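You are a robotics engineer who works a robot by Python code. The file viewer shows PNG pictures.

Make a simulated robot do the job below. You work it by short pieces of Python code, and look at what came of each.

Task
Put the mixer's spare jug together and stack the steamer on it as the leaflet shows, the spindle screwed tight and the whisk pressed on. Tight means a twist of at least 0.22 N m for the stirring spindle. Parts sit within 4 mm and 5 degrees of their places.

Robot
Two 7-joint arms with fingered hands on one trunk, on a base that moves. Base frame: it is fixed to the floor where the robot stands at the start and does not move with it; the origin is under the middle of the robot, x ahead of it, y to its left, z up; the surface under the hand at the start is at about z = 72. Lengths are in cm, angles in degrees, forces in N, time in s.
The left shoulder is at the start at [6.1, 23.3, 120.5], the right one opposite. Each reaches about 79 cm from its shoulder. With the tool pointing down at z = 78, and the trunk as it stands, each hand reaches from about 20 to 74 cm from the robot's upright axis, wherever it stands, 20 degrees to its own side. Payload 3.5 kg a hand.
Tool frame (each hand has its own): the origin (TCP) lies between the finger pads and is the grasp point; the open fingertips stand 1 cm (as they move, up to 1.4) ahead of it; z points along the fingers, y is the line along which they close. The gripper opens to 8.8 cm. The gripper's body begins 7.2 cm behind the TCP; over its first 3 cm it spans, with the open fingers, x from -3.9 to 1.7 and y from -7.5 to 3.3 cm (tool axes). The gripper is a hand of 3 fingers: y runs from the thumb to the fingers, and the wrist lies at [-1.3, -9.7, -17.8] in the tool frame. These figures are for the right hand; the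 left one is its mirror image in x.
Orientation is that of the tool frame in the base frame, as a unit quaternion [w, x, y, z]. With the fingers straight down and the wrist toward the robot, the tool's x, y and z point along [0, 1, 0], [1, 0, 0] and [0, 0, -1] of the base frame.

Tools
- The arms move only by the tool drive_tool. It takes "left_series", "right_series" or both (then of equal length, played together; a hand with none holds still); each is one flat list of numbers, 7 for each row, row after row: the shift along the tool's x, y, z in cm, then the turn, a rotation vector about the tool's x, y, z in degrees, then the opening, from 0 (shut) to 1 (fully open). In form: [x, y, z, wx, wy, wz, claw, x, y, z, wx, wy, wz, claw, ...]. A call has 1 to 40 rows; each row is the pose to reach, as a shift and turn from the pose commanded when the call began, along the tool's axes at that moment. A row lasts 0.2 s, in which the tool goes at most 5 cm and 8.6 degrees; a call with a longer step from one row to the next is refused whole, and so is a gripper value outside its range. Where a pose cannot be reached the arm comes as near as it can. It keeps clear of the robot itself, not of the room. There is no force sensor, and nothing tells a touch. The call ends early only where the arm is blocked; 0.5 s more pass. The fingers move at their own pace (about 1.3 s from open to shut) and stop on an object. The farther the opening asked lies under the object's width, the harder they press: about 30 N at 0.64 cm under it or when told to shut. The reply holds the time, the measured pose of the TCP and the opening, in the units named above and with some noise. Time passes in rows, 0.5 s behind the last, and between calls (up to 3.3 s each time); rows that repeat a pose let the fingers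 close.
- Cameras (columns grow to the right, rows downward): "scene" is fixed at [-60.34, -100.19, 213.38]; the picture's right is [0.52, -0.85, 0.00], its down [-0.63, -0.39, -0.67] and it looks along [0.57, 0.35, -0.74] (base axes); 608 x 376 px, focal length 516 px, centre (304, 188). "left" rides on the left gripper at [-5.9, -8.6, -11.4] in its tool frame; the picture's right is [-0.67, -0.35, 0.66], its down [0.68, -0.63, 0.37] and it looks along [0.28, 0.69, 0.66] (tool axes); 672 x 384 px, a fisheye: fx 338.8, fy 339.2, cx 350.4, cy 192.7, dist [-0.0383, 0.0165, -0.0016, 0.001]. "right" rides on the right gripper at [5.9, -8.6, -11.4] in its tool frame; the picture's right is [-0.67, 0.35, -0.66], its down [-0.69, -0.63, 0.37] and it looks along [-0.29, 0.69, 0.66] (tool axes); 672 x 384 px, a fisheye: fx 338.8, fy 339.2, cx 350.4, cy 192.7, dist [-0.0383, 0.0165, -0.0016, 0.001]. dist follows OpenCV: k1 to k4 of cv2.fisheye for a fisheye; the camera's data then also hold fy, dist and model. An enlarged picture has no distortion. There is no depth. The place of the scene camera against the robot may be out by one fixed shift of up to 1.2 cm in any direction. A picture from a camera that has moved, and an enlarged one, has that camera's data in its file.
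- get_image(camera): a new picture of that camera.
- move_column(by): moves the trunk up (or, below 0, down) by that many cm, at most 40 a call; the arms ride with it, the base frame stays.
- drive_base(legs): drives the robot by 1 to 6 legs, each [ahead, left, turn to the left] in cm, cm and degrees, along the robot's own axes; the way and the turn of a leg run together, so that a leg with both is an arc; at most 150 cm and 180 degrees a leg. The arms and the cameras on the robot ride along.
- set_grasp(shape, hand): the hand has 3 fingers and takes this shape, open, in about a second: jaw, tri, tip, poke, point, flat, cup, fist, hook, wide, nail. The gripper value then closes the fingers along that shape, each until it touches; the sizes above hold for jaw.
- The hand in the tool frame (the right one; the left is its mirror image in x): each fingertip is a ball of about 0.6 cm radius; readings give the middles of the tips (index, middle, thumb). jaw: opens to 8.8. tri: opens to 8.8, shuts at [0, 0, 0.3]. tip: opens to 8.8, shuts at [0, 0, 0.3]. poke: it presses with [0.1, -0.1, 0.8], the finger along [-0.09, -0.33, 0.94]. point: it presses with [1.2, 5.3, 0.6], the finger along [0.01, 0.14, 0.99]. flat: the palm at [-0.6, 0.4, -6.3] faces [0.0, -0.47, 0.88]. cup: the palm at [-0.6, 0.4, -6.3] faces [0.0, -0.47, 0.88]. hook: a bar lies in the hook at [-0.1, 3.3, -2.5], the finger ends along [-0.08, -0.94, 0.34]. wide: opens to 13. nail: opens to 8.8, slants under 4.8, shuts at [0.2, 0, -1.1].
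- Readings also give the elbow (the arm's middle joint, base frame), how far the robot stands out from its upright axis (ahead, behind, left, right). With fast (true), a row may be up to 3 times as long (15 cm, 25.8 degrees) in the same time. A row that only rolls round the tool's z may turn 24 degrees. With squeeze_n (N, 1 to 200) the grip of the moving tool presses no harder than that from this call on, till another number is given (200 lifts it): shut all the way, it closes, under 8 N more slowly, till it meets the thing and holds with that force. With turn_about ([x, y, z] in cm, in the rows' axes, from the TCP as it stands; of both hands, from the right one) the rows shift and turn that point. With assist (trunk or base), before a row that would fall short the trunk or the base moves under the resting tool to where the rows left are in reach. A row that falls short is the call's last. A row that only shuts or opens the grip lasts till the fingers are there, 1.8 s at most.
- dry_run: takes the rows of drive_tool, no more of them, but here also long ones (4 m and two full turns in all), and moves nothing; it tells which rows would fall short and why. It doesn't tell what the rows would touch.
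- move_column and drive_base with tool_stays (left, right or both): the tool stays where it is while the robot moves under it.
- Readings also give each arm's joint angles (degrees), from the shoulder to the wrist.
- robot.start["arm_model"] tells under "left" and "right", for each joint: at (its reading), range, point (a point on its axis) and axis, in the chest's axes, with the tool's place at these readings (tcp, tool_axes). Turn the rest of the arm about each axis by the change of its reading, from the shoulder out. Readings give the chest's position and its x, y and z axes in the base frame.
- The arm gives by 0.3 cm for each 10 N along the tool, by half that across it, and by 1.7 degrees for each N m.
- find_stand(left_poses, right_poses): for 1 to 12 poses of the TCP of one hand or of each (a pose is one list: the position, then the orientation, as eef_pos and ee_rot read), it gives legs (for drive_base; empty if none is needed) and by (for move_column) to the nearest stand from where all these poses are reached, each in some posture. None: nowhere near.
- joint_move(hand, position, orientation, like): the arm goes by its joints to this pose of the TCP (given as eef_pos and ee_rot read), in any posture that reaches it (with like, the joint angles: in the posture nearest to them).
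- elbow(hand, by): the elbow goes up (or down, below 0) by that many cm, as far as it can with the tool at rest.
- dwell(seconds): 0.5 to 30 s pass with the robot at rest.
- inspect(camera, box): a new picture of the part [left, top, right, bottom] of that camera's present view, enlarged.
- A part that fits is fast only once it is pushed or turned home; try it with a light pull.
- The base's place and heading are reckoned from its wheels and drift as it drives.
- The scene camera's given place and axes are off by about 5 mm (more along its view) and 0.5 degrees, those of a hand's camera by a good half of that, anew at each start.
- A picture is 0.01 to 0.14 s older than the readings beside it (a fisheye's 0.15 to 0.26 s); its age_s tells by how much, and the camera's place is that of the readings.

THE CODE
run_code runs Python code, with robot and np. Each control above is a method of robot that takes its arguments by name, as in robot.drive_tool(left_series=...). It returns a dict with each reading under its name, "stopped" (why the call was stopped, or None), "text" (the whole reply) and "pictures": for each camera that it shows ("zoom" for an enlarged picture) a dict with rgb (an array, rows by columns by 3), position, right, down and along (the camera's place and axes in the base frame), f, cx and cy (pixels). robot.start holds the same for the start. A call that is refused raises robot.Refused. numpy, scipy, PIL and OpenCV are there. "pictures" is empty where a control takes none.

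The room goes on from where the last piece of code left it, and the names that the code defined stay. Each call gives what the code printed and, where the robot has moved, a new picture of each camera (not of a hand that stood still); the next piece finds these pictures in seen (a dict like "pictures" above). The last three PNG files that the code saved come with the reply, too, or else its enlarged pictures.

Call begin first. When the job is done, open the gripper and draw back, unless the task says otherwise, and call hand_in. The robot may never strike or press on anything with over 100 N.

Request:
begin()

```text
The code runs in /workdir/runs/start0.
clock: 0.0
left_eef_pos: [46.5, -4.95, 113.21]
left_ee_rot: [-0.001, 0.707, 0.707, 0.0]
left_finger_gap: 8.75
left_shape: jaw
left_fingertips: [[-0.51, 4.85, 0.19], [0.98, 5.01, 0.3], [0.01, -4.99, 0.04]]
left_joint angles: [104.4, 30.5, -65.5, 100.7, 107.4, -120.8, 130.2]
left_elbow: [35.47, 24.92, 127.29]
right_eef_pos: [31.41, -36.76, 97.62]
right_ee_rot: [-0.001, 0.706, 0.708, 0.0]
right_finger_gap: 8.76
right_shape: jaw
right_fingertips: [[0.52, 4.92, 0.29], [-0.9, 4.99, 0.32], [-0.03, -5.07, 0.09]]
right_joint angles: [-46.6, 87.3, 38.5, 143.7, 71.9, -62.6, 68.7]
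right_elbow: [-1.99, -53.81, 120.83]
trunk travel left (down, up): [-26.2, 19.2]
robot x, y, heading: [0.01, -0.01, 0.0]
stands out: [52.9, 23.0, 31.5, 60.5]
chest position: [0.22, -0.15, 118.59]
chest axes: [[0.9949, 0.0002, -0.1008], [0.0, 1.0, 0.0016], [0.1008, -0.0016, 0.9949]]
at 0 s; pictures: scene, right, left
```

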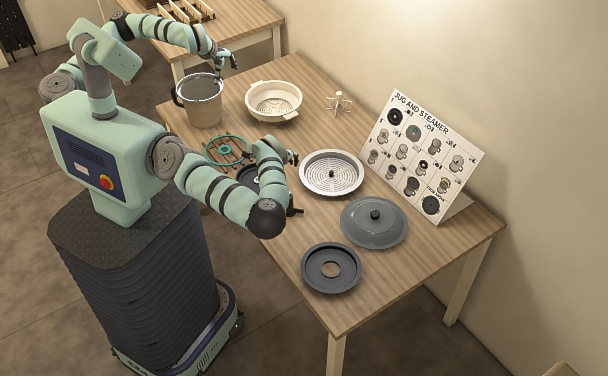

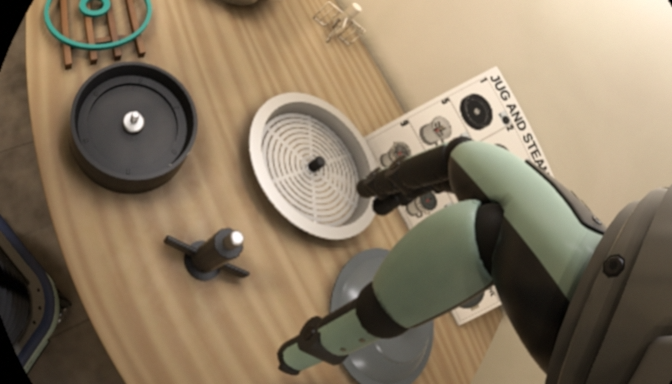

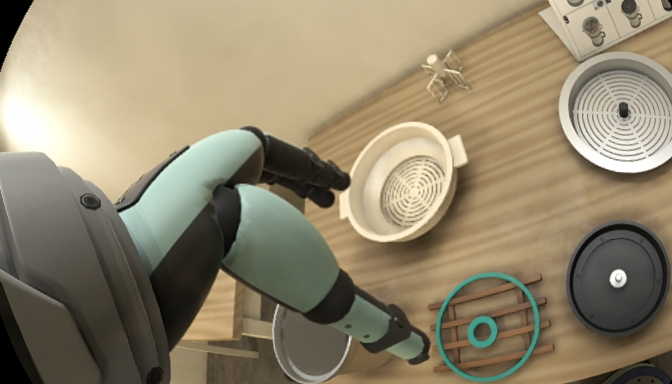

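```python
from PIL import Image
import json
print(robot.start.keys())
print(robot.start['arm_model'])
r=robot.inspect(camera='scene',box=[355,80,495,230])
print(r['text'])
print(r['pictures']['zoom']['rgb'].shape)
r=robot.inspect(camera='scene',box=[150,50,370,220])
r=robot.inspect(camera='scene',box=[260,130,430,310])
```

```text
dict_keys(['stopped', 'text', 'clock', 'left_eef_pos', 'left_ee_rot', 'left_finger_gap', 'left_shape', 'left_fingertips', 'left_joint angles', 'left_elbow', 'right_eef_pos', 'right_ee_rot', 'right_finger_gap', 'right_shape', 'right_fingertips', 'right_joint angles', 'right_elbow', 'trunk travel left (down, up)', 'robot x, y, heading', 'stands out', 'chest position', 'chest axes', 'pictures', 'arm_model'])
{'left': {'at': [104.35, 30.55, -65.55, 100.68, 107.41, -120.79, 130.17], 'range': [[-66.0, 170.0], [-23.0, 147.0], [-147.0, 147.0], [2.0, 144.0], [-164.0, 164.0], [-164.0, 164.0], [-172.0, 172.0]], 'point': [[3.76, 17.49, 0.07], [5.69, 23.5, 2.44], [14.2, 24.85, 5.16], [34.34, 25.18, 11.99], [36.38, 16.02, 13.97], [34.91, -3.24, 16.2], [38.64, -3.25, 12.16]], 'axis': [[0.0004, -0.9558, -0.294], [-0.2497, -0.2848, 0.9255], [-0.942, -0.1498, -0.3003], [0.3201, -0.1326, -0.938], [0.0757, 0.9906, -0.1142], [-0.8253, 0.5583, -0.0844], [-0.6799, 0.0016, 0.7333]], 'slides': [False, False, False, False, False, False, False], 'tcp': [46.35, -4.54, -0.51], 'tool_axes': [[-0.0002, 1.0, -0.0023], [0.9948, 0.0004, 0.1017], [0.1017, -0.0023, -0.9948]]}, 'right': {'at': [-46.56, 87.31, 38.48, 143.75, 71.89, -62.61, 68.65], 'range': [[-66.0, 170.0], [-23.0, 147.0], [-147.0, 147.0], [2.0, 144.0], [-164.0, 164.0], [-164.0, 164.0], [-172.0, 172.0]], 'point': [[3.75, -17.11, 0.13], [2.31, -23.67, 0.73], [0.07, -32.41, 1.23], [-2.35, -53.52, 2.13], [6.5, -49.98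, 1.09], [21.45, -37.71, -0.86], [25.19, -37.72, -4.89]], 'axis': [[-0.0007, -0.9549, 0.297], [-0.6889, 0.2158, 0.692], [-0.2471, -0.9674, 0.0556], [0.1048, 0.0304, 0.994], [0.7689, 0.6314, -0.1004], [0.9319, -0.3137, 0.1821], [0.6796, -0.0016, -0.7336]], 'slides': [False, False, False, False, False, False, False], 'tcp': [32.89, -36.48, -17.57], 'tool_axes': [[-0.001, 1.0, -0.0031], [0.9949, 0.0013, 0.1012], [0.1012, -0.003, -0.9949]]}}
2.51 times; it has an f, cx and cy of its own
(376, 608, 3)
at 0 s; pictures: 002_zoom.png, 003_zoom.png, 004_zoom.png
```

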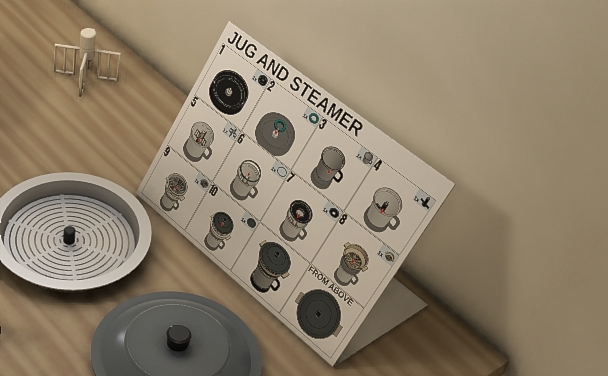

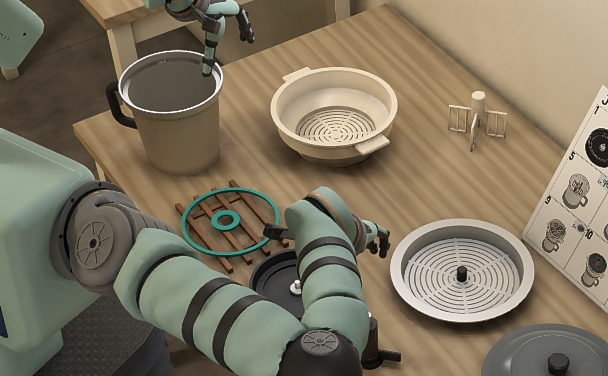

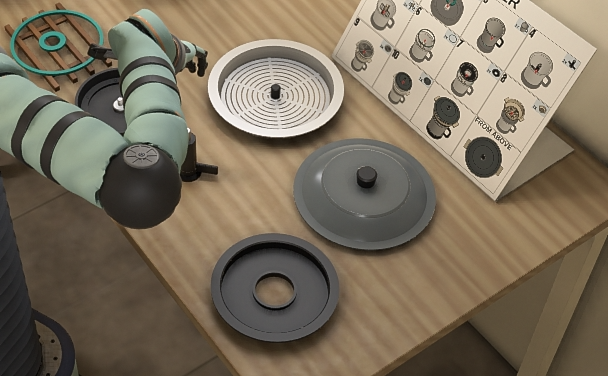

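```python
def zoom(cam,box,name=None,scale=2):
    r=robot.inspect(camera=cam,box=box)
    p=r['pictures']['zoom']
    if name:
        im=Image.fromarray(p['rgb'])
        im=im.resize((int(im.width*scale),int(im.height*scale)),Image.LANCZOS)
        im.save(name)
    return p
p=zoom('scene',[360,95,460,157],'a.png')
p=zoom('scene',[400,120,500,182],'b.png')
p=zoom('scene',[360,150,460,220],'c.png')
```

```text
at 0 s; pictures: a.png, b.png, c.png
```

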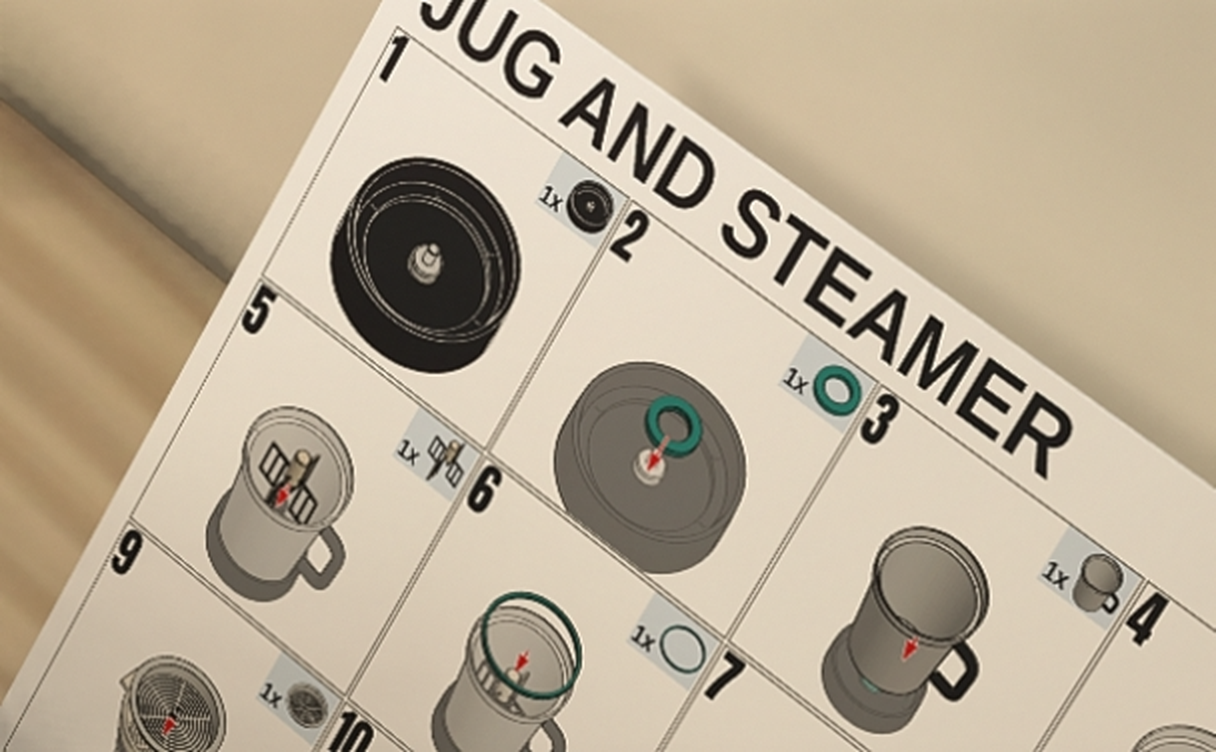

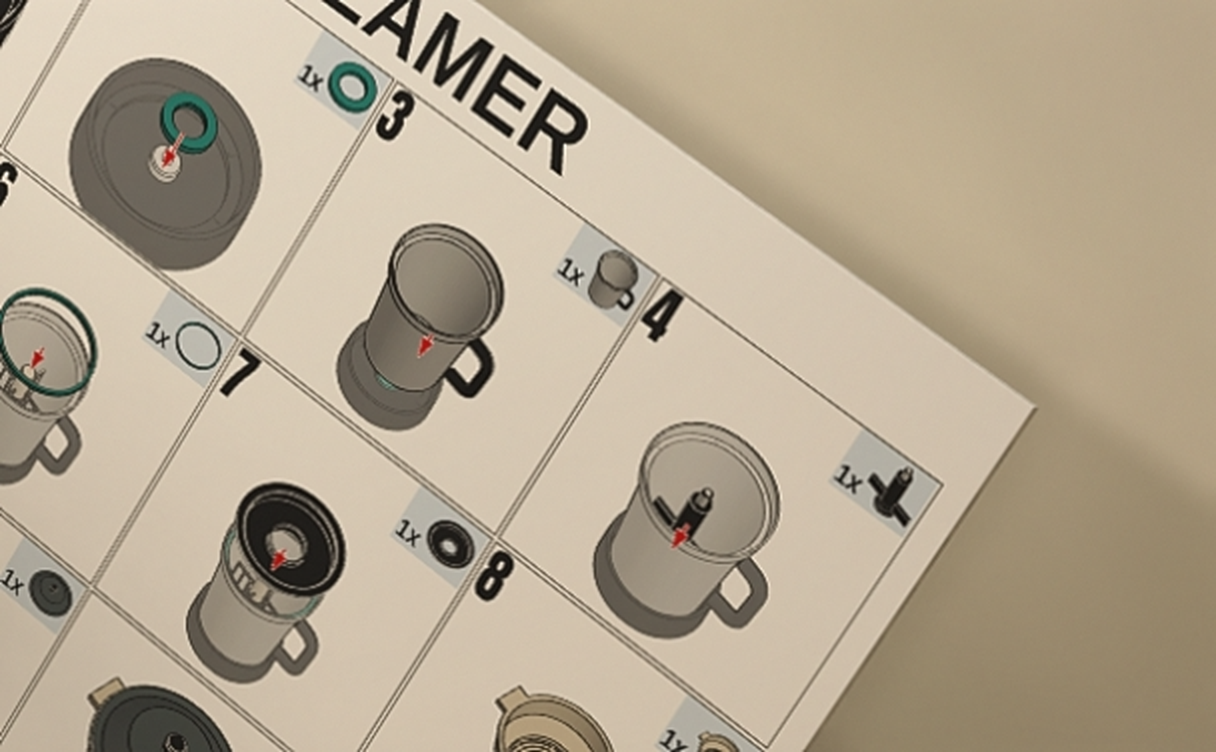

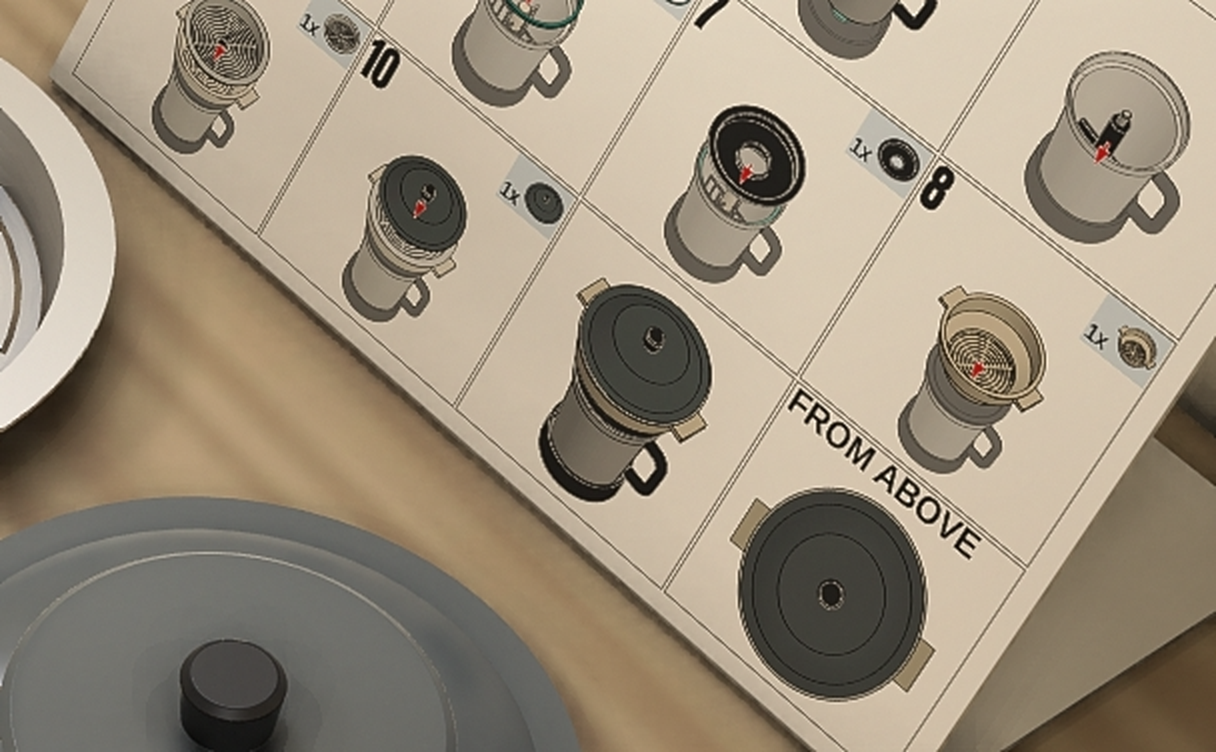

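```python
p=zoom('right',[50,50,220,200],'a.png')
print({k:v for k,v in p.items() if k!='rgb'})
p=zoom('right',[150,210,270,295],'b.png')
p=zoom('left',[410,255,570,384],'c.png')
print({k:v for k,v in robot.start['pictures']['right'].items() if k!='rgb'})
print({k:v for k,v in robot.start['pictures']['scene'].items() if k!='rgb'})
```

```text
{'position': array([ 22.77, -30.93, 109.  ]), 'right': array([ 0.3514, -0.6699,  0.654 ]), 'down': array([-0.6291, -0.6863, -0.365 ]), 'along': array([ 0.6933, -0.2832, -0.6626]), 'f': 664.4, 'cx': 942.5, 'cy': 549.3, 'age_s': 0.196}
{'position': array([ 22.77, -30.93, 109.  ]), 'right': array([ 0.3514, -0.6699,  0.654 ]), 'down': array([-0.6291, -0.6863, -0.365 ]), 'along': array([ 0.6933, -0.2832, -0.6626]), 'f': 338.8, 'cx': 350.4, 'cy': 192.7, 'fy': 339.2, 'dist': array([-0.0383,  0.0165, -0.0016,  0.001 ]), 'model': 'fisheye', 'age_s': 0.196}
{'position': array([ -60.34, -100.19,  213.38]), 'right': array([ 0.5202, -0.854 ,  0.    ]), 'down': array([-0.632 , -0.385 , -0.6726]), 'along': array([ 0.5744,  0.3499, -0.74  ]), 'f': 516.5, 'cx': 304.0, 'cy': 188.0, 'age_s': 0.03}
at 0 s; pictures: a.png, b.png, c.png
```

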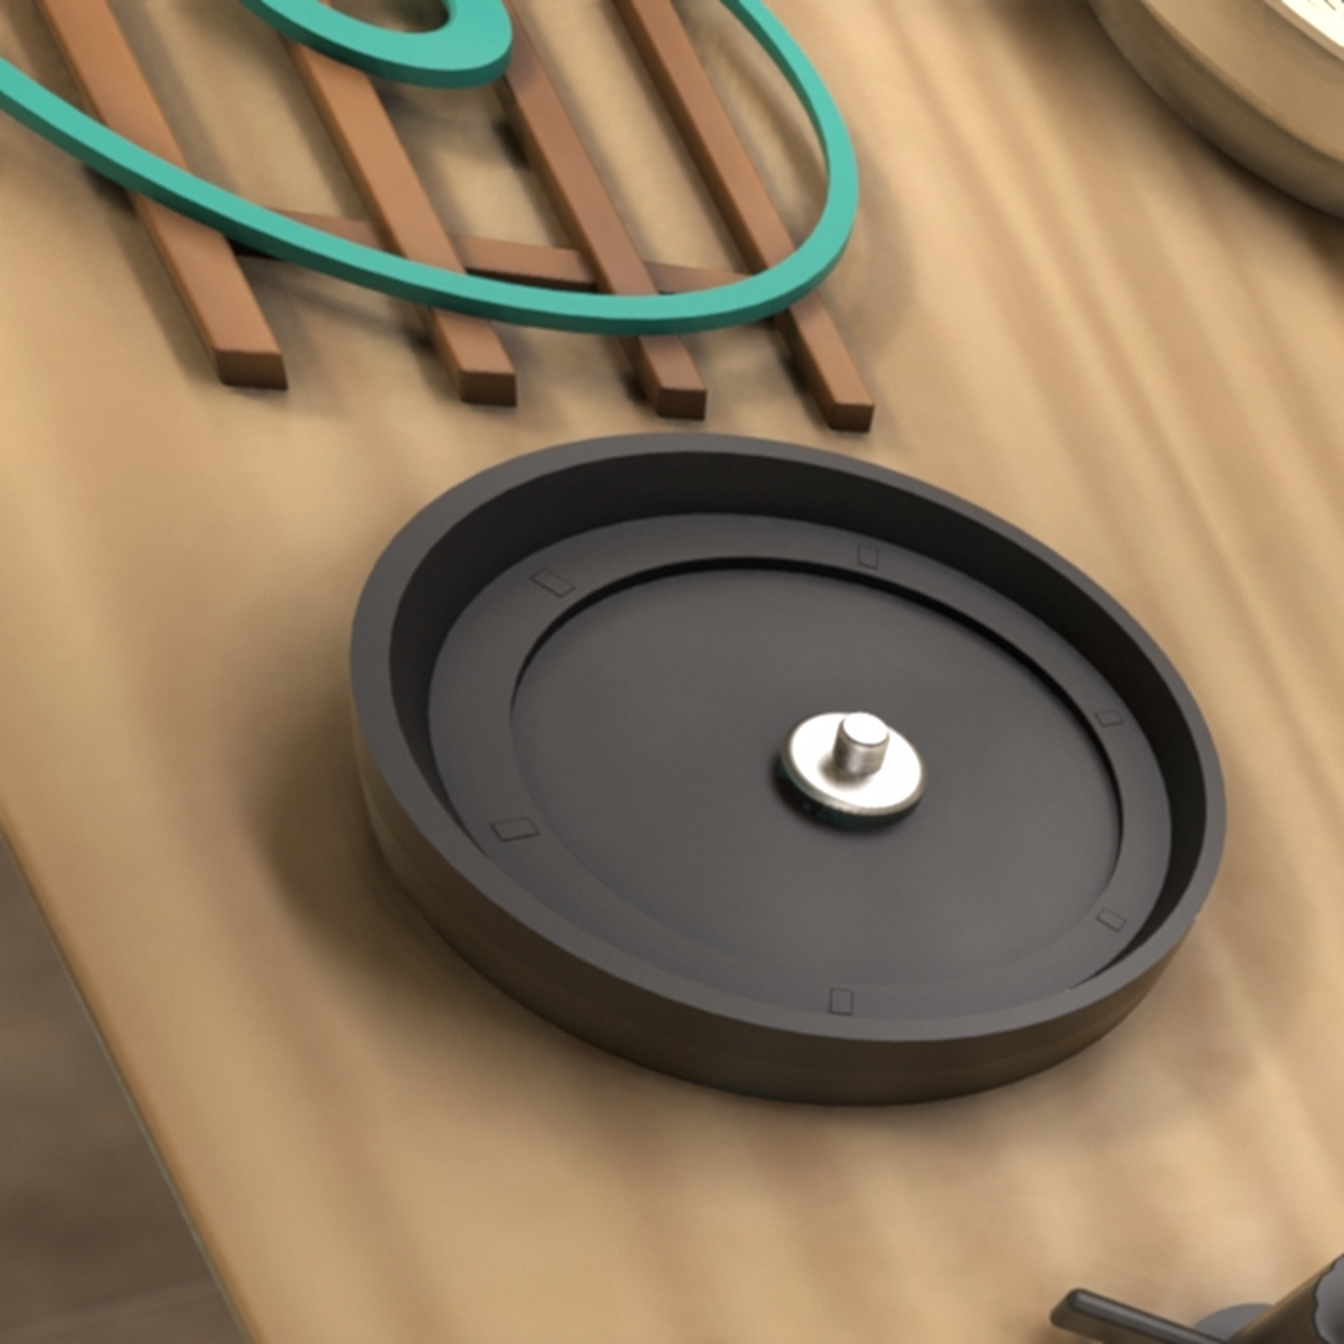

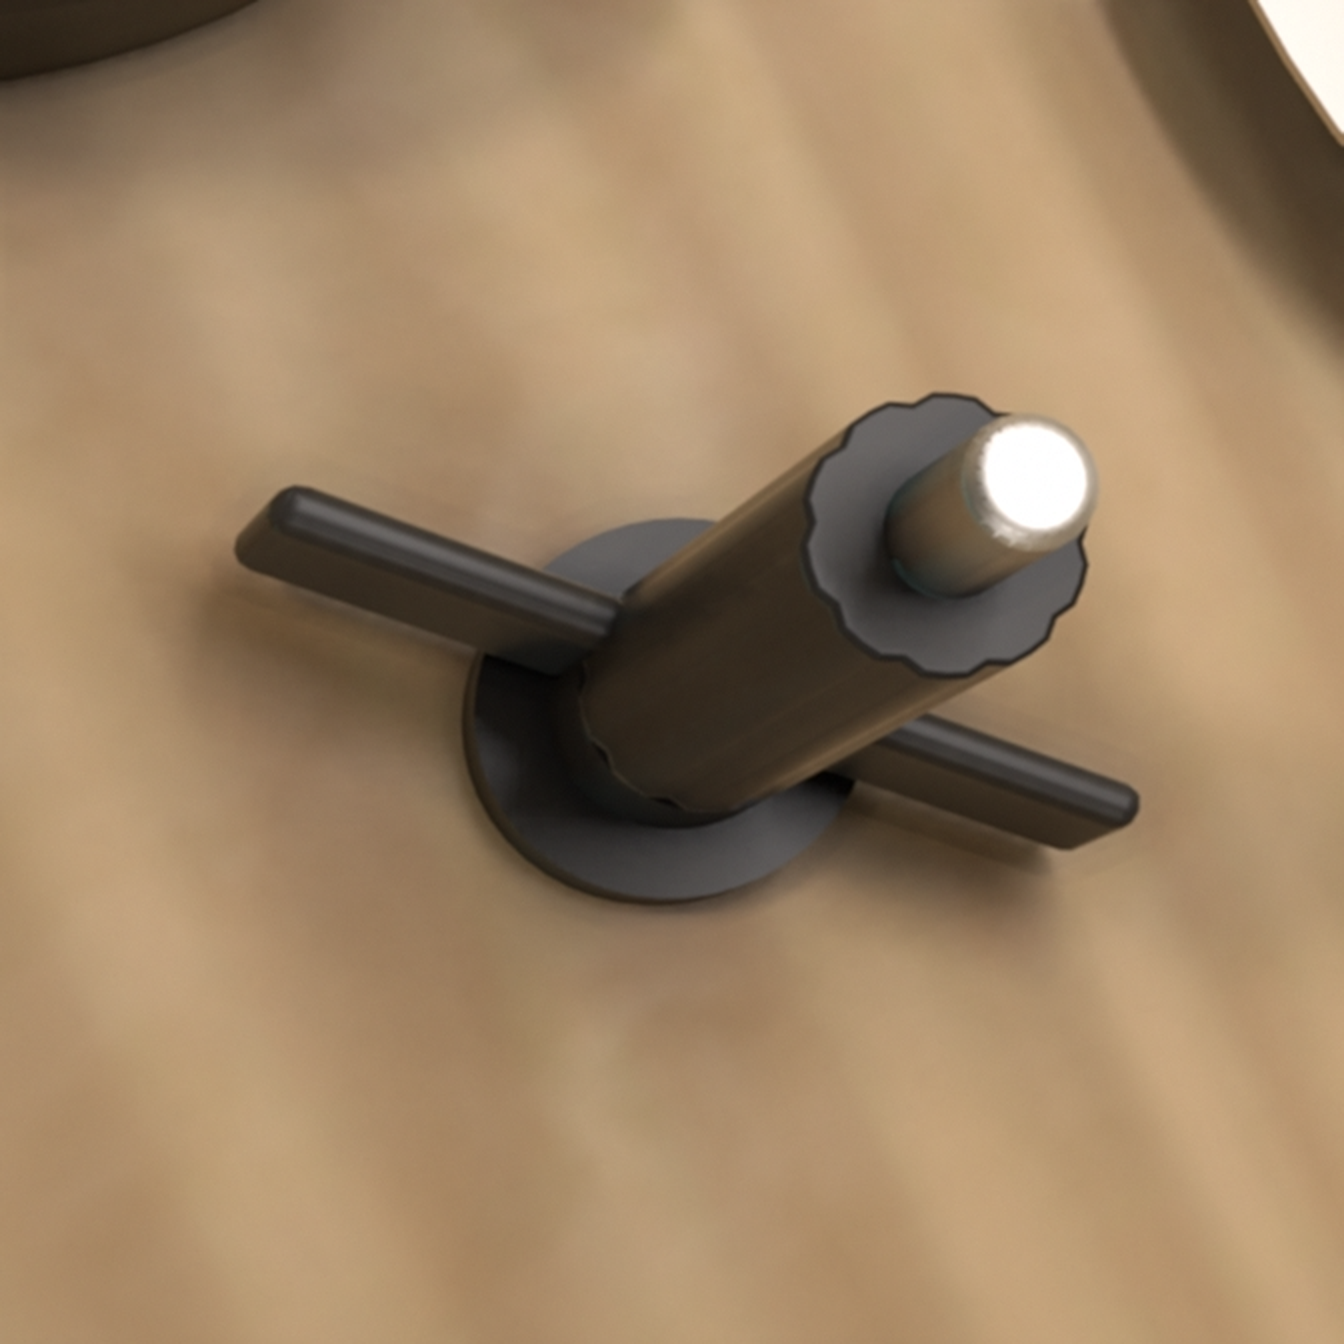

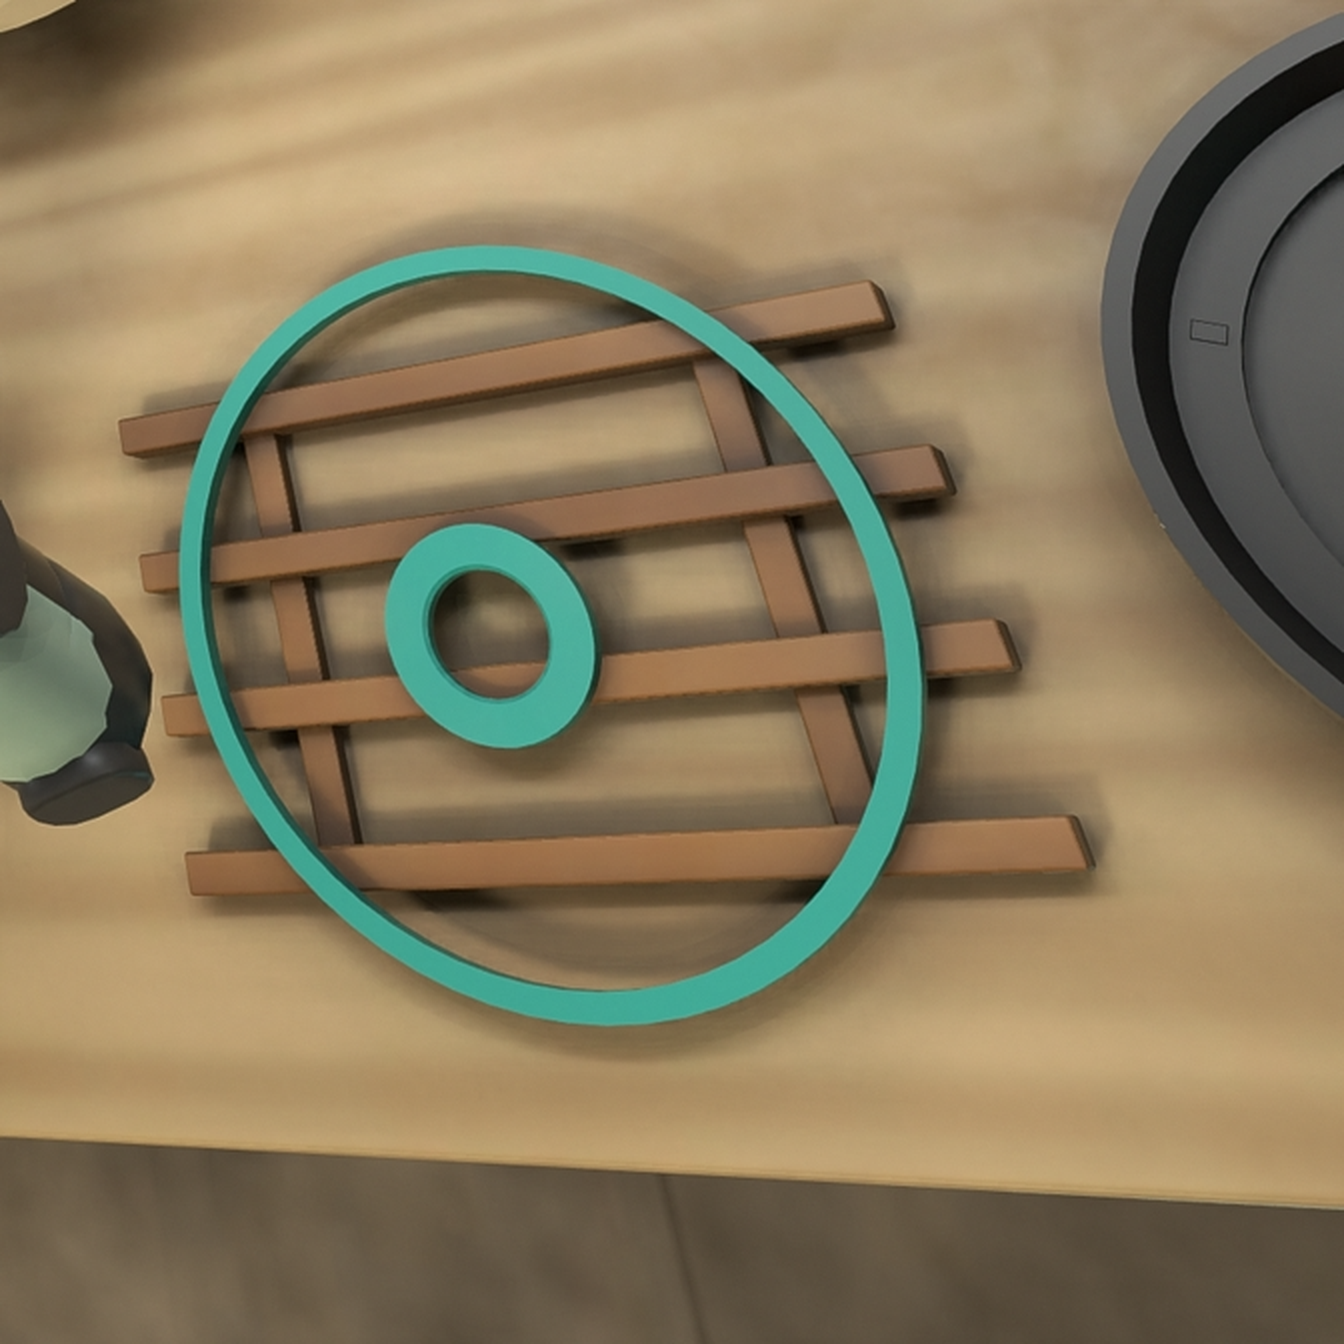

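```python
import cv2
from scipy.spatial.transform import Rotation as Rot
from scipy.optimize import least_squares
from PIL import ImageDraw
np.set_printoptions(precision=2,suppress=True,linewidth=150)
def camR(p): return np.array([p['right'],p['down'],p['along']],float)
def proj(p,P):
    P=np.atleast_2d(np.asarray(P,float))
    c=(P-np.asarray(p['position']))@camR(p).T
    if p.get('model')=='fisheye':
        r=np.hypot(c[:,0],c[:,1]); th=np.arctan2(r,c[:,2]); k=p['dist']
        td=th*(1+k[0]*th**2+k[1]*th**4+k[2]*th**6+k[3]*th**8)
        s=td/np.maximum(r,1e-9)
        return np.c_[p['f']*c[:,0]*s+p['cx'],p['fy']*c[:,1]*s+p['cy']]
    return np.c_[p['f']*c[:,0]/c[:,2]+p['cx'],p['f']*c[:,1]/c[:,2]+p['cy']]
def ray(p,u,v):
    if p.get('model')=='fisheye':
        x=(u-p['cx'])/p['f']; y=(v-p['cy'])/p['fy']; td=np.hypot(x,y); th=td; k=p['dist']
        for _ in range(20): th=td/(1+k[0]*th**2+k[1]*th**4+k[2]*th**6+k[3]*th**8)
        d=np.array([x/max(td,1e-9)*np.sin(th),y/max(td,1e-9)*np.sin(th),np.cos(th)])
    else:
        d=np.array([(u-p['cx'])/p['f'],(v-p['cy'])/p['f'],1.])
    d=camR(p).T@d
    return np.asarray(p['position'],float),d/np.linalg.norm(d)
def onz(p,u,v,z):
    o,d=ray(p,u,v); return o+d*(z-o[2])/d[2]
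def tri(obs):
    A=np.zeros((3,3));b=np.zeros(3);rs=[]
    for p,u,v in obs:
        o,d=ray(p,u,v);M=np.eye(3)-np.outer(d,d);A+=M;b+=M@o;rs.append((o,M))
    X=np.linalg.solve(A,b)
    return X,[round(float(np.linalg.norm(M@(X-o))),2) for o,M in rs]
S0=robot.start['pictures']
sc,rc,lc=S0['scene'],S0['right'],S0['left']
print('stud',tri([(rc,134,118),(lc,619,277)]))
print('tray knob',tri([(rc,319,162),(lc,624,106),(sc,331.5,172)]))
print('small ring',tri([(rc,95,5),(lc,482,332),(sc,225.5,149.5)]))
print('whisk top',tri([(rc,357,7),(lc,432,60),(sc,338.5,92.5)]))
for n,(u,v,z) in dict(jugtop=(198,87,88),dish=(273,98,78),cover=(375,214,77),lid=(331,269,73),spindle=(263,219,73)).items():
    print(n,onz(sc,u,v,z))
print('table corners',[onz(sc,u,v,72) for u,v in [(156,106),(296,52),(505,224),(336,337)]])
print('leaflet',[onz(sc,u,v,72) for u,v in [(358,157),(437,225),(473,202)]])
```

```text
stud (array([ 41.39, -17.68,  75.1 ]), [0.04, 0.04])
tray knob (array([ 59.25, -39.02,  74.26]), [0.26, 0.27, 0.52])
small ring (array([49.3 ,  3.11, 73.51]), [0.14, 0.31, 0.4])
whisk top (array([ 94.63, -22.49,  81.22]), [0.18, 0.48, 0.6])
jugtop [61.49 23.54 88.  ]
dish [81.67  1.59 78.  ]
cover [ 47.88 -62.63  77.  ]
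lid [ 23.09 -59.53  73.  ]
spindle [ 28.74 -29.21  73.  ]
table corners [array([57.03, 46.22, 72.  ]), array([123.7 ,  16.48,  72.  ]), array([  71.32, -101.86,   72.  ]), array([  3.89, -72.05,  72.  ])]
leaflet [array([ 74.39, -42.86,  72.  ]), array([ 58.6 , -81.82,  72.  ]), array([ 75.31, -89.  ,  72.  ])]
at 0 s; pictures: none, as the robot has not moved
```

```python
R0=np.array([[0,1,0],[1,0,0],[0,0,-1.]]).T
def Rz(a): return Rot.from_euler('z',a,degrees=True).as_matrix()
def Rax(v,a): 
    v=np.asarray(v,float); return Rot.from_rotvec(v/np.linalg.norm(v)*np.radians(a)).as_matrix()
def down(yaw): return Rz(yaw)@R0
def q2R(q): return Rot.from_quat([q[1],q[2],q[3],q[0]]).as_matrix()
def R2q(R):
    q=Rot.from_matrix(R).as_quat(); return [float(q[3]),float(q[0]),float(q[1]),float(q[2])]
ST=dict(robot.start)
def upd(r):
    for k,v in r.items():
        if k not in('pictures','text'): ST[k]=v
    return r
def pose(h): return np.array(ST[h+'_eef_pos'],float),q2R(ST[h+'_ee_rot'])
def yawof(R): 
    M=R@R0.T; return np.degrees(np.arctan2(M[1,0]-M[0,1],M[0,0]+M[1,1]))
def show(h):
    p,R=pose(h)
    print(h,'t',ST['clock'],'pos',p,'yaw %.1f'%yawof(R),'z',np.round(R[:,2],3),'gap',ST[h+'_finger_gap'],'J',ST[h+'_joint angles'],'stop',ST['stopped'])
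def PL(p,R): return [float(x) for x in p]+R2q(R)
def ortho(p,z,x0,x1,y0,y1,s=8,grid=5):
    xs=np.arange(x1,x0,-1/s); ys=np.arange(y1,y0,-1/s)
    X,Y=np.meshgrid(xs,ys,indexing='ij')
    P=np.c_[X.ravel(),Y.ravel(),np.full(X.size,z)]
    uv=proj(p,P).astype(np.float32)
    im=cv2.remap(np.ascontiguousarray(p['rgb']),uv[:,0].reshape(X.shape),uv[:,1].reshape(X.shape),cv2.INTER_CUBIC)
    im=Image.fromarray(im); d=ImageDraw.Draw(im,'RGBA')
    if grid:
        for x in np.arange(np.ceil(x0/grid)*grid,x1,grid):
            d.line([(0,(x1-x)*s),(im.width,(x1-x)*s)],fill=(0,0,255,70)); d.text((2,(x1-x)*s),'%g'%x,fill=(255,0,0,255))
        for y in np.arange(np.ceil(y0/grid)*grid,y1,grid):
            d.line([((y1-y)*s,0),((y1-y)*s,im.height)],fill=(0,0,255,70)); d.text(((y1-y)*s+2,2),'%g'%y,fill=(255,0,0,255))
    return im
ortho(sc,72,-40,135,-110,70,s=6,grid=10).save('a.png')
zoom('scene',[20,170,300,376],'b.png')
for hand in ['left','right']:
    for yaw in [-24,-50,0]:
        print(hand,yaw,robot.find_stand(**{hand+'_poses':[PL([94.6,-22.5,80],down(yaw))]})['text'])
```

```text
left -24 legs: [[22.5, -7.5, 0.0], [0.0, 0.0, -30.0]]
by: -20.0
left -50 legs: [[22.5, -7.5, 0.0], [0.0, 0.0, -30.0]]
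by: -20.0
left 0 legs: [[22.5, -7.5, 0.0], [0.0, 0.0, -30.0]]
by: -20.0
right -24 legs: [[22.5, 0.0, 0.0], [0.0, 0.0, 15.0]]
by: -20.0
right -50 legs: [[30.0, 15.0, 0.0]]
by: -20.0
right 0 legs: [[22.5, 0.0, 0.0], [0.0, 0.0, 15.0]]
by: -20.0
at 0 s; pictures: scene, a.png, b.png
```

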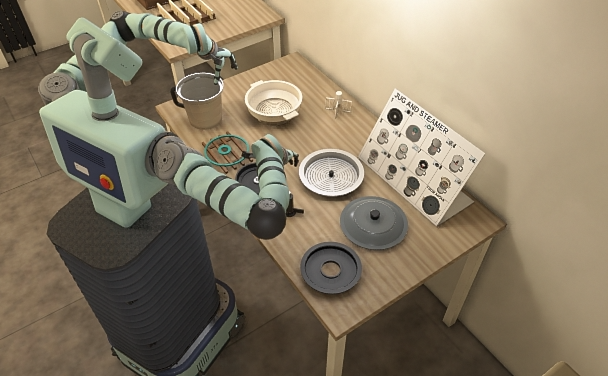

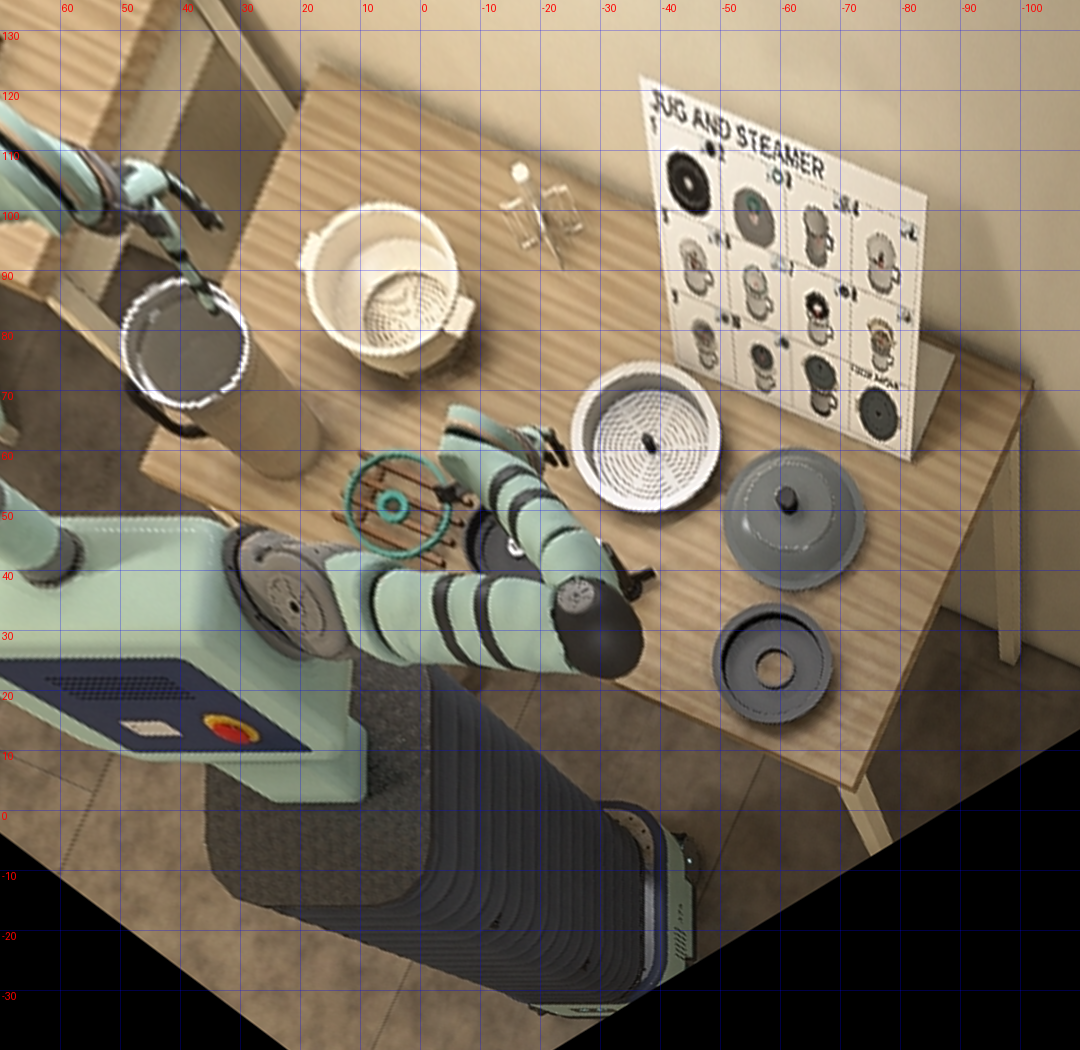

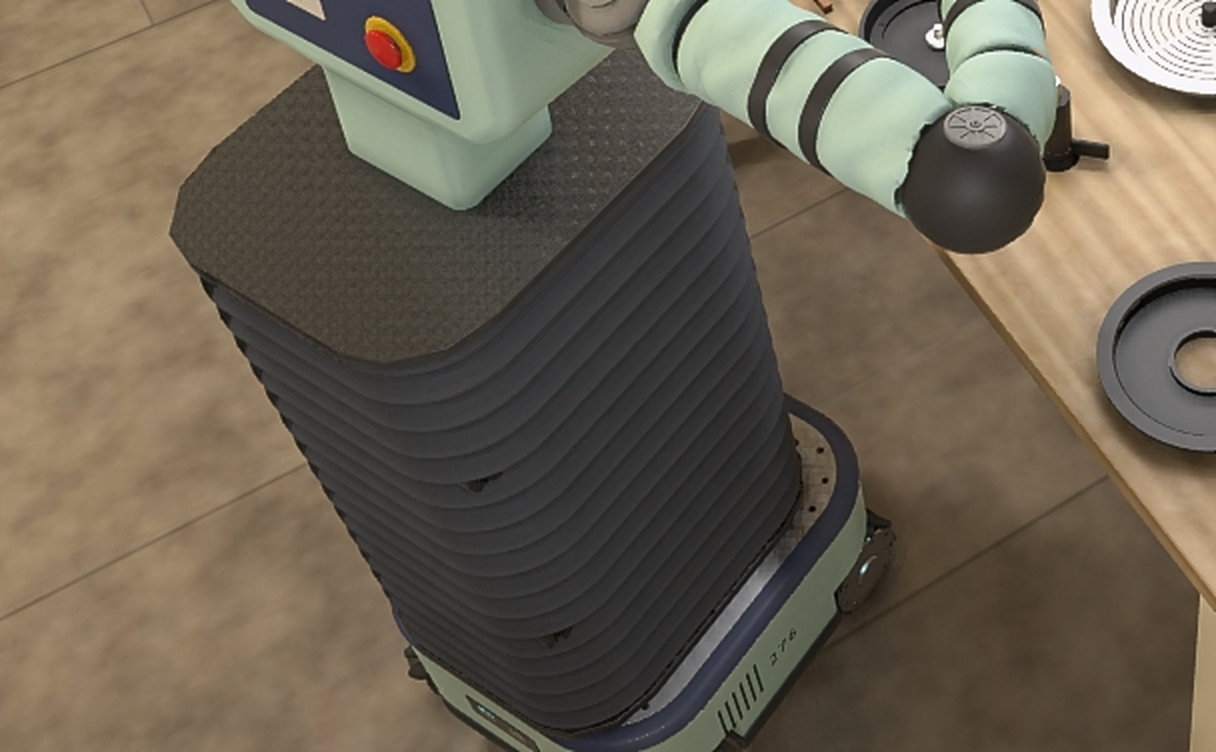

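```python
OPEN={'left':1.0,'right':1.0}
CMD={h:pose(h) for h in('left','right')}
def rel_row(p0,Rr0,p,R,o):
    return list(Rr0.T@(np.asarray(p,float)-p0))+list(np.degrees(Rot.from_matrix(Rr0.T@R).as_rotvec()))+[float(o)]
def interp(p0,Ra,p1,Rb,v,w,ease=True):
    rv=Rot.from_matrix(Ra.T@Rb).as_rotvec(); 
    n=max(np.linalg.norm(p1-p0)/v,np.degrees(np.linalg.norm(rv))/w)
    if ease and n>2:
        n=int(np.ceil(n))+2
        ws=np.ones(n); ws[0]=ws[-1]=0.35; ws[1]=ws[-2]=0.7
        ts=np.cumsum(ws)/ws.sum()
    else:
        n=max(1,int(np.ceil(n))); ts=np.arange(1,n+1)/n
    return [(p0+(p1-p0)*t,Ra@Rot.from_rotvec(rv*t).as_matrix()) for t in ts]
LAST={}
def play(h,poses,opens=None,base=None,**kw):
    p0,Ra=base if base is not None else CMD[h]
    if opens is None: opens=[OPEN[h]]*len(poses)
    i=0
    while i<len(poses):
        ch=poses[i:i+40]; rows=[]
        for (p,R),o in zip(ch,opens[i:i+40]): rows+=rel_row(p0,Ra,p,R,o)
        r=upd(robot.drive_tool(**{h+'_series':[float(x) for x in rows]},**kw))
        LAST.update(r['pictures'])
        OPEN[h]=opens[min(i+40,len(poses))-1]
        if r['stopped']:
            print('STOPPED',r['stopped']); CMD[h]=pose(h); return r
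        p0,Ra=ch[-1]; CMD[h]=(np.array(p0,float),Ra); i+=40
    return r
def goto(h,p=None,R=None,o=None,v=3.5,w=7.5,hold=0,meas=False,quiet=False,**kw):
    p0,Ra=pose(h) if meas else CMD[h]
    p=p0 if p is None else np.asarray(p,float)
    if R is None: R=Ra
    elif np.isscalar(R): R=down(R)
    ps=interp(p0,Ra,p,R,v,w)+[(p,R)]*hold
    r=play(h,ps,None if o is None else [o]*len(ps),base=(p0,Ra),**kw)
    if not quiet: show(h)
    return r
def path(h,wps,v=3.5,w=7.5,o=None,**kw):
    p0,Ra=CMD[h]; ps=[]
    for p,R in wps:
        p=np.asarray(p,float)
        if R is None: R=Ra
        elif np.isscalar(R): R=down(R)
        ps+=interp(p0,Ra,p,R,v,w); p0,Ra=p,R
    r=play(h,ps,None if o is None else [o]*len(ps),**kw); show(h); return r
def dry(h,wps):
    p0,Ra=CMD[h]; rows=[]
    for p,R in wps:
        if np.isscalar(R): R=down(R)
        rows+=rel_row(p0,Ra,p,R,OPEN[h])
    r=robot.dry_run(**{h+'_series':[float(x) for x in rows]}); print(r['text']); return r
def grip(h,o,n=1,**kw):
    r=play(h,[CMD[h]]*n,[o]*n,**kw); show(h); return r
def snap(cam):
    r=robot.get_image(camera=cam); LAST.update(r['pictures']); return r['pictures'][cam]
def zoomat(cam,P,half,name=None,scale=1.5):
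    p=LAST[cam] if cam!='scene' else sc
    P=np.asarray(P,float)
    u,v=proj(p,P)[0]; d=np.linalg.norm(P-p['position']); hpx=half/d*p['f']
    W,H=(608,376) if cam=='scene' else (672,384)
    box=[int(max(0,u-hpx)),int(max(0,v-hpx)),int(min(W,u+hpx)),int(min(H,v+hpx))]
    return zoom(cam,box,name,scale)
LAST.update(S0)
V={}
V['base0']=zoomat('right',[41.4,-17.7,74],10)
V['base1']=zoomat('left',[41.4,-17.7,74],10)
V['ring0']=zoomat('left',[49.3,3.1,73.5],10)
V['sp0']=zoomat('right',[33,-33,76],7)
V['tray0']=zoomat('right',[59.3,-39,74],13)
V['dish0']=zoomat('left',[81.7,1.6,76],15)
V['whisk0']=zoomat('left',[94.6,-22.5,77],8)
dry('left',[([54,30,104],0)])
goto('left',[54,30,104],0)
V['jug0']=zoomat('left',[61.5,23.5,84],13,'a.png')
```

```text
every row is in reach
left fingertips at the last pose, as now bent (base frame): [[58.8, 29.7, 104.0], [58.9, 31.1, 103.9], [48.9, 30.2, 104.0]]
left t 3.1 pos [ 53.96  30.27 104.08] yaw 0.0 z [-0.  0. -1.] gap 8.75 J [59.9, 75.6, -43.2, 107.9, 88.0, -85.0, 71.7] stop None
at 3 s; pictures: scene, left, a.png
```

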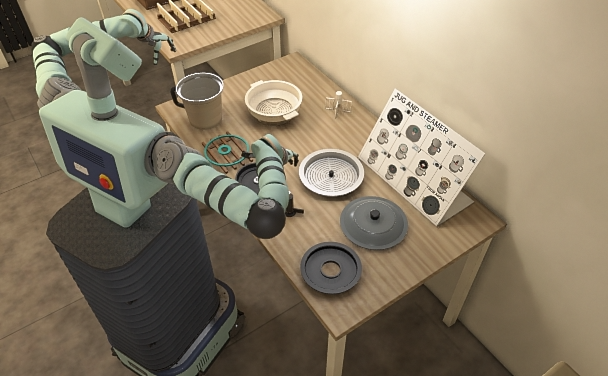

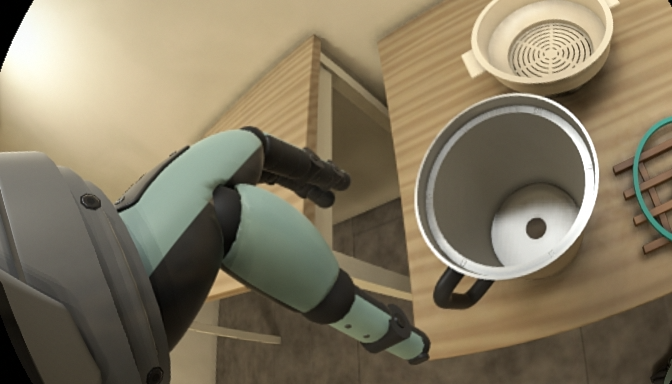

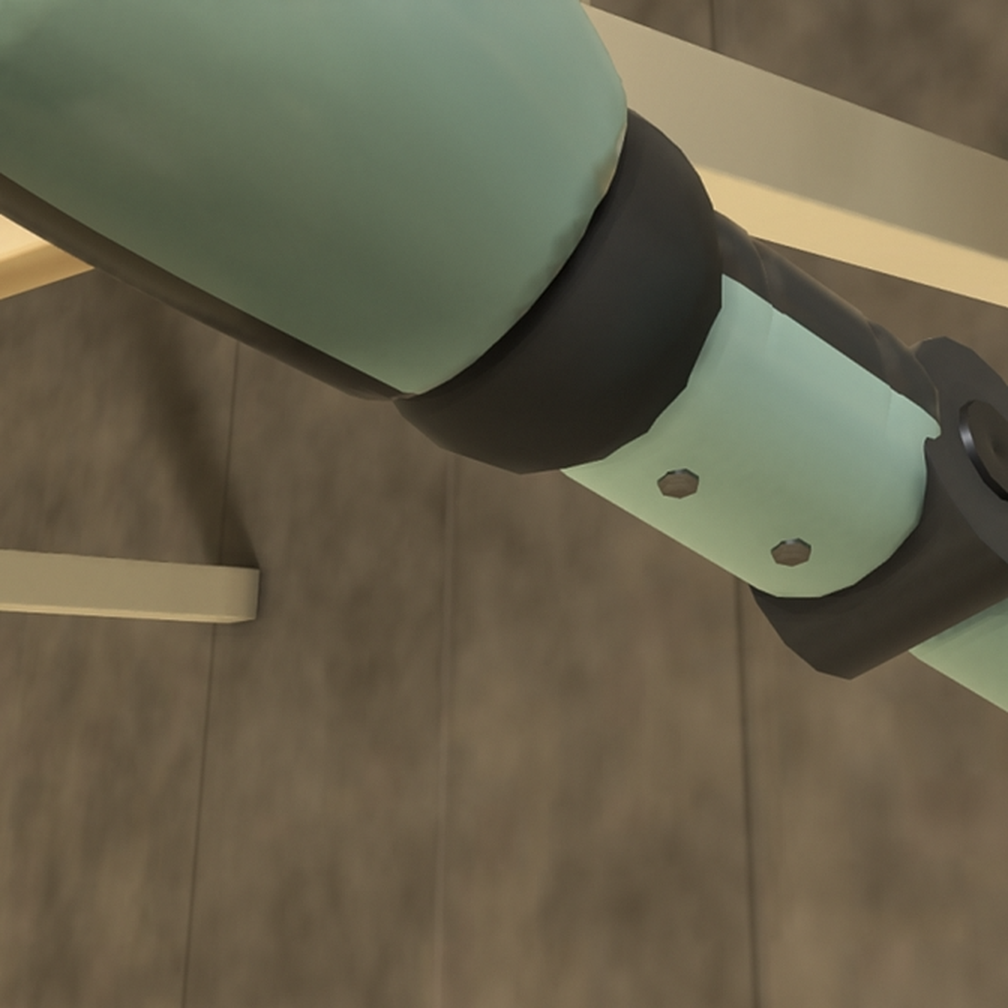

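```python
def zoomat(cam,P,half,name=None,scale=1.5):
    p=snap(cam) if cam!='scene' else sc
    P=np.asarray(P,float)
    u,v=proj(p,P)[0]; d=np.linalg.norm(P-p['position']); hpx=half/d*p['f']
    W,H=(608,376) if cam=='scene' else (672,384)
    box=[int(max(0,u-hpx)),int(max(0,v-hpx)),int(min(W,u+hpx)),int(min(H,v+hpx))]
    return zoom(cam,box,name,scale)
r=robot.get_image(camera='left'); print(r['text'], r.keys())
for i in range(5):
    r=upd(robot.dwell(seconds=0.5)); p=snap('left'); print(r['left_eef_pos'],r['left_ee_rot'],r['right_eef_pos'],r['right_ee_rot'],p['position'],p['along']*100, r['robot x, y, heading'])
V['jug0']=zoomat('left',[61.5,23.5,84],13,'a.png')
V['jugS']=zoomat('scene',[61.5,23.5,82],16,'b.png',2)
```

```text
taken dict_keys(['stopped', 'text', 'taken', 'pictures'])
[53.96, 30.32, 104.05] [-0.001, 0.707, 0.707, 0.0] [31.37, -36.73, 97.58] [-0.001, 0.706, 0.708, 0.0] [ 45.43  24.28 115.48] [ 69.34  28.68 -66.09] [0.01, -0.01, 0.0]
[53.96, 30.3, 104.06] [-0.001, 0.707, 0.707, 0.0] [31.37, -36.73, 97.57] [-0.001, 0.706, 0.708, 0.0] [ 45.43  24.26 115.49] [ 69.35  28.67 -66.09] [0.01, -0.01, 0.0]
[53.96, 30.29, 104.05] [-0.001, 0.707, 0.707, 0.0] [31.37, -36.73, 97.57] [-0.001, 0.706, 0.708, 0.0] [ 45.43  24.26 115.49] [ 69.34  28.67 -66.1 ] [0.01, -0.01, 0.0]
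[53.96, 30.3, 104.06] [-0.001, 0.707, 0.707, 0.0] [31.37, -36.73, 97.57] [-0.001, 0.706, 0.708, 0.0] [ 45.43  24.26 115.49] [ 69.34  28.67 -66.1 ] [0.01, -0.01, 0.0]
[53.96, 30.3, 104.05] [-0.001, 0.707, 0.707, 0.0] [31.37, -36.73, 97.57] [-0.001, 0.706, 0.708, 0.0] [ 45.43  24.26 115.49] [ 69.34  28.67 -66.1 ] [0.01, -0.01, 0.0]
at 6 s; pictures: scene, a.png, b.png
```

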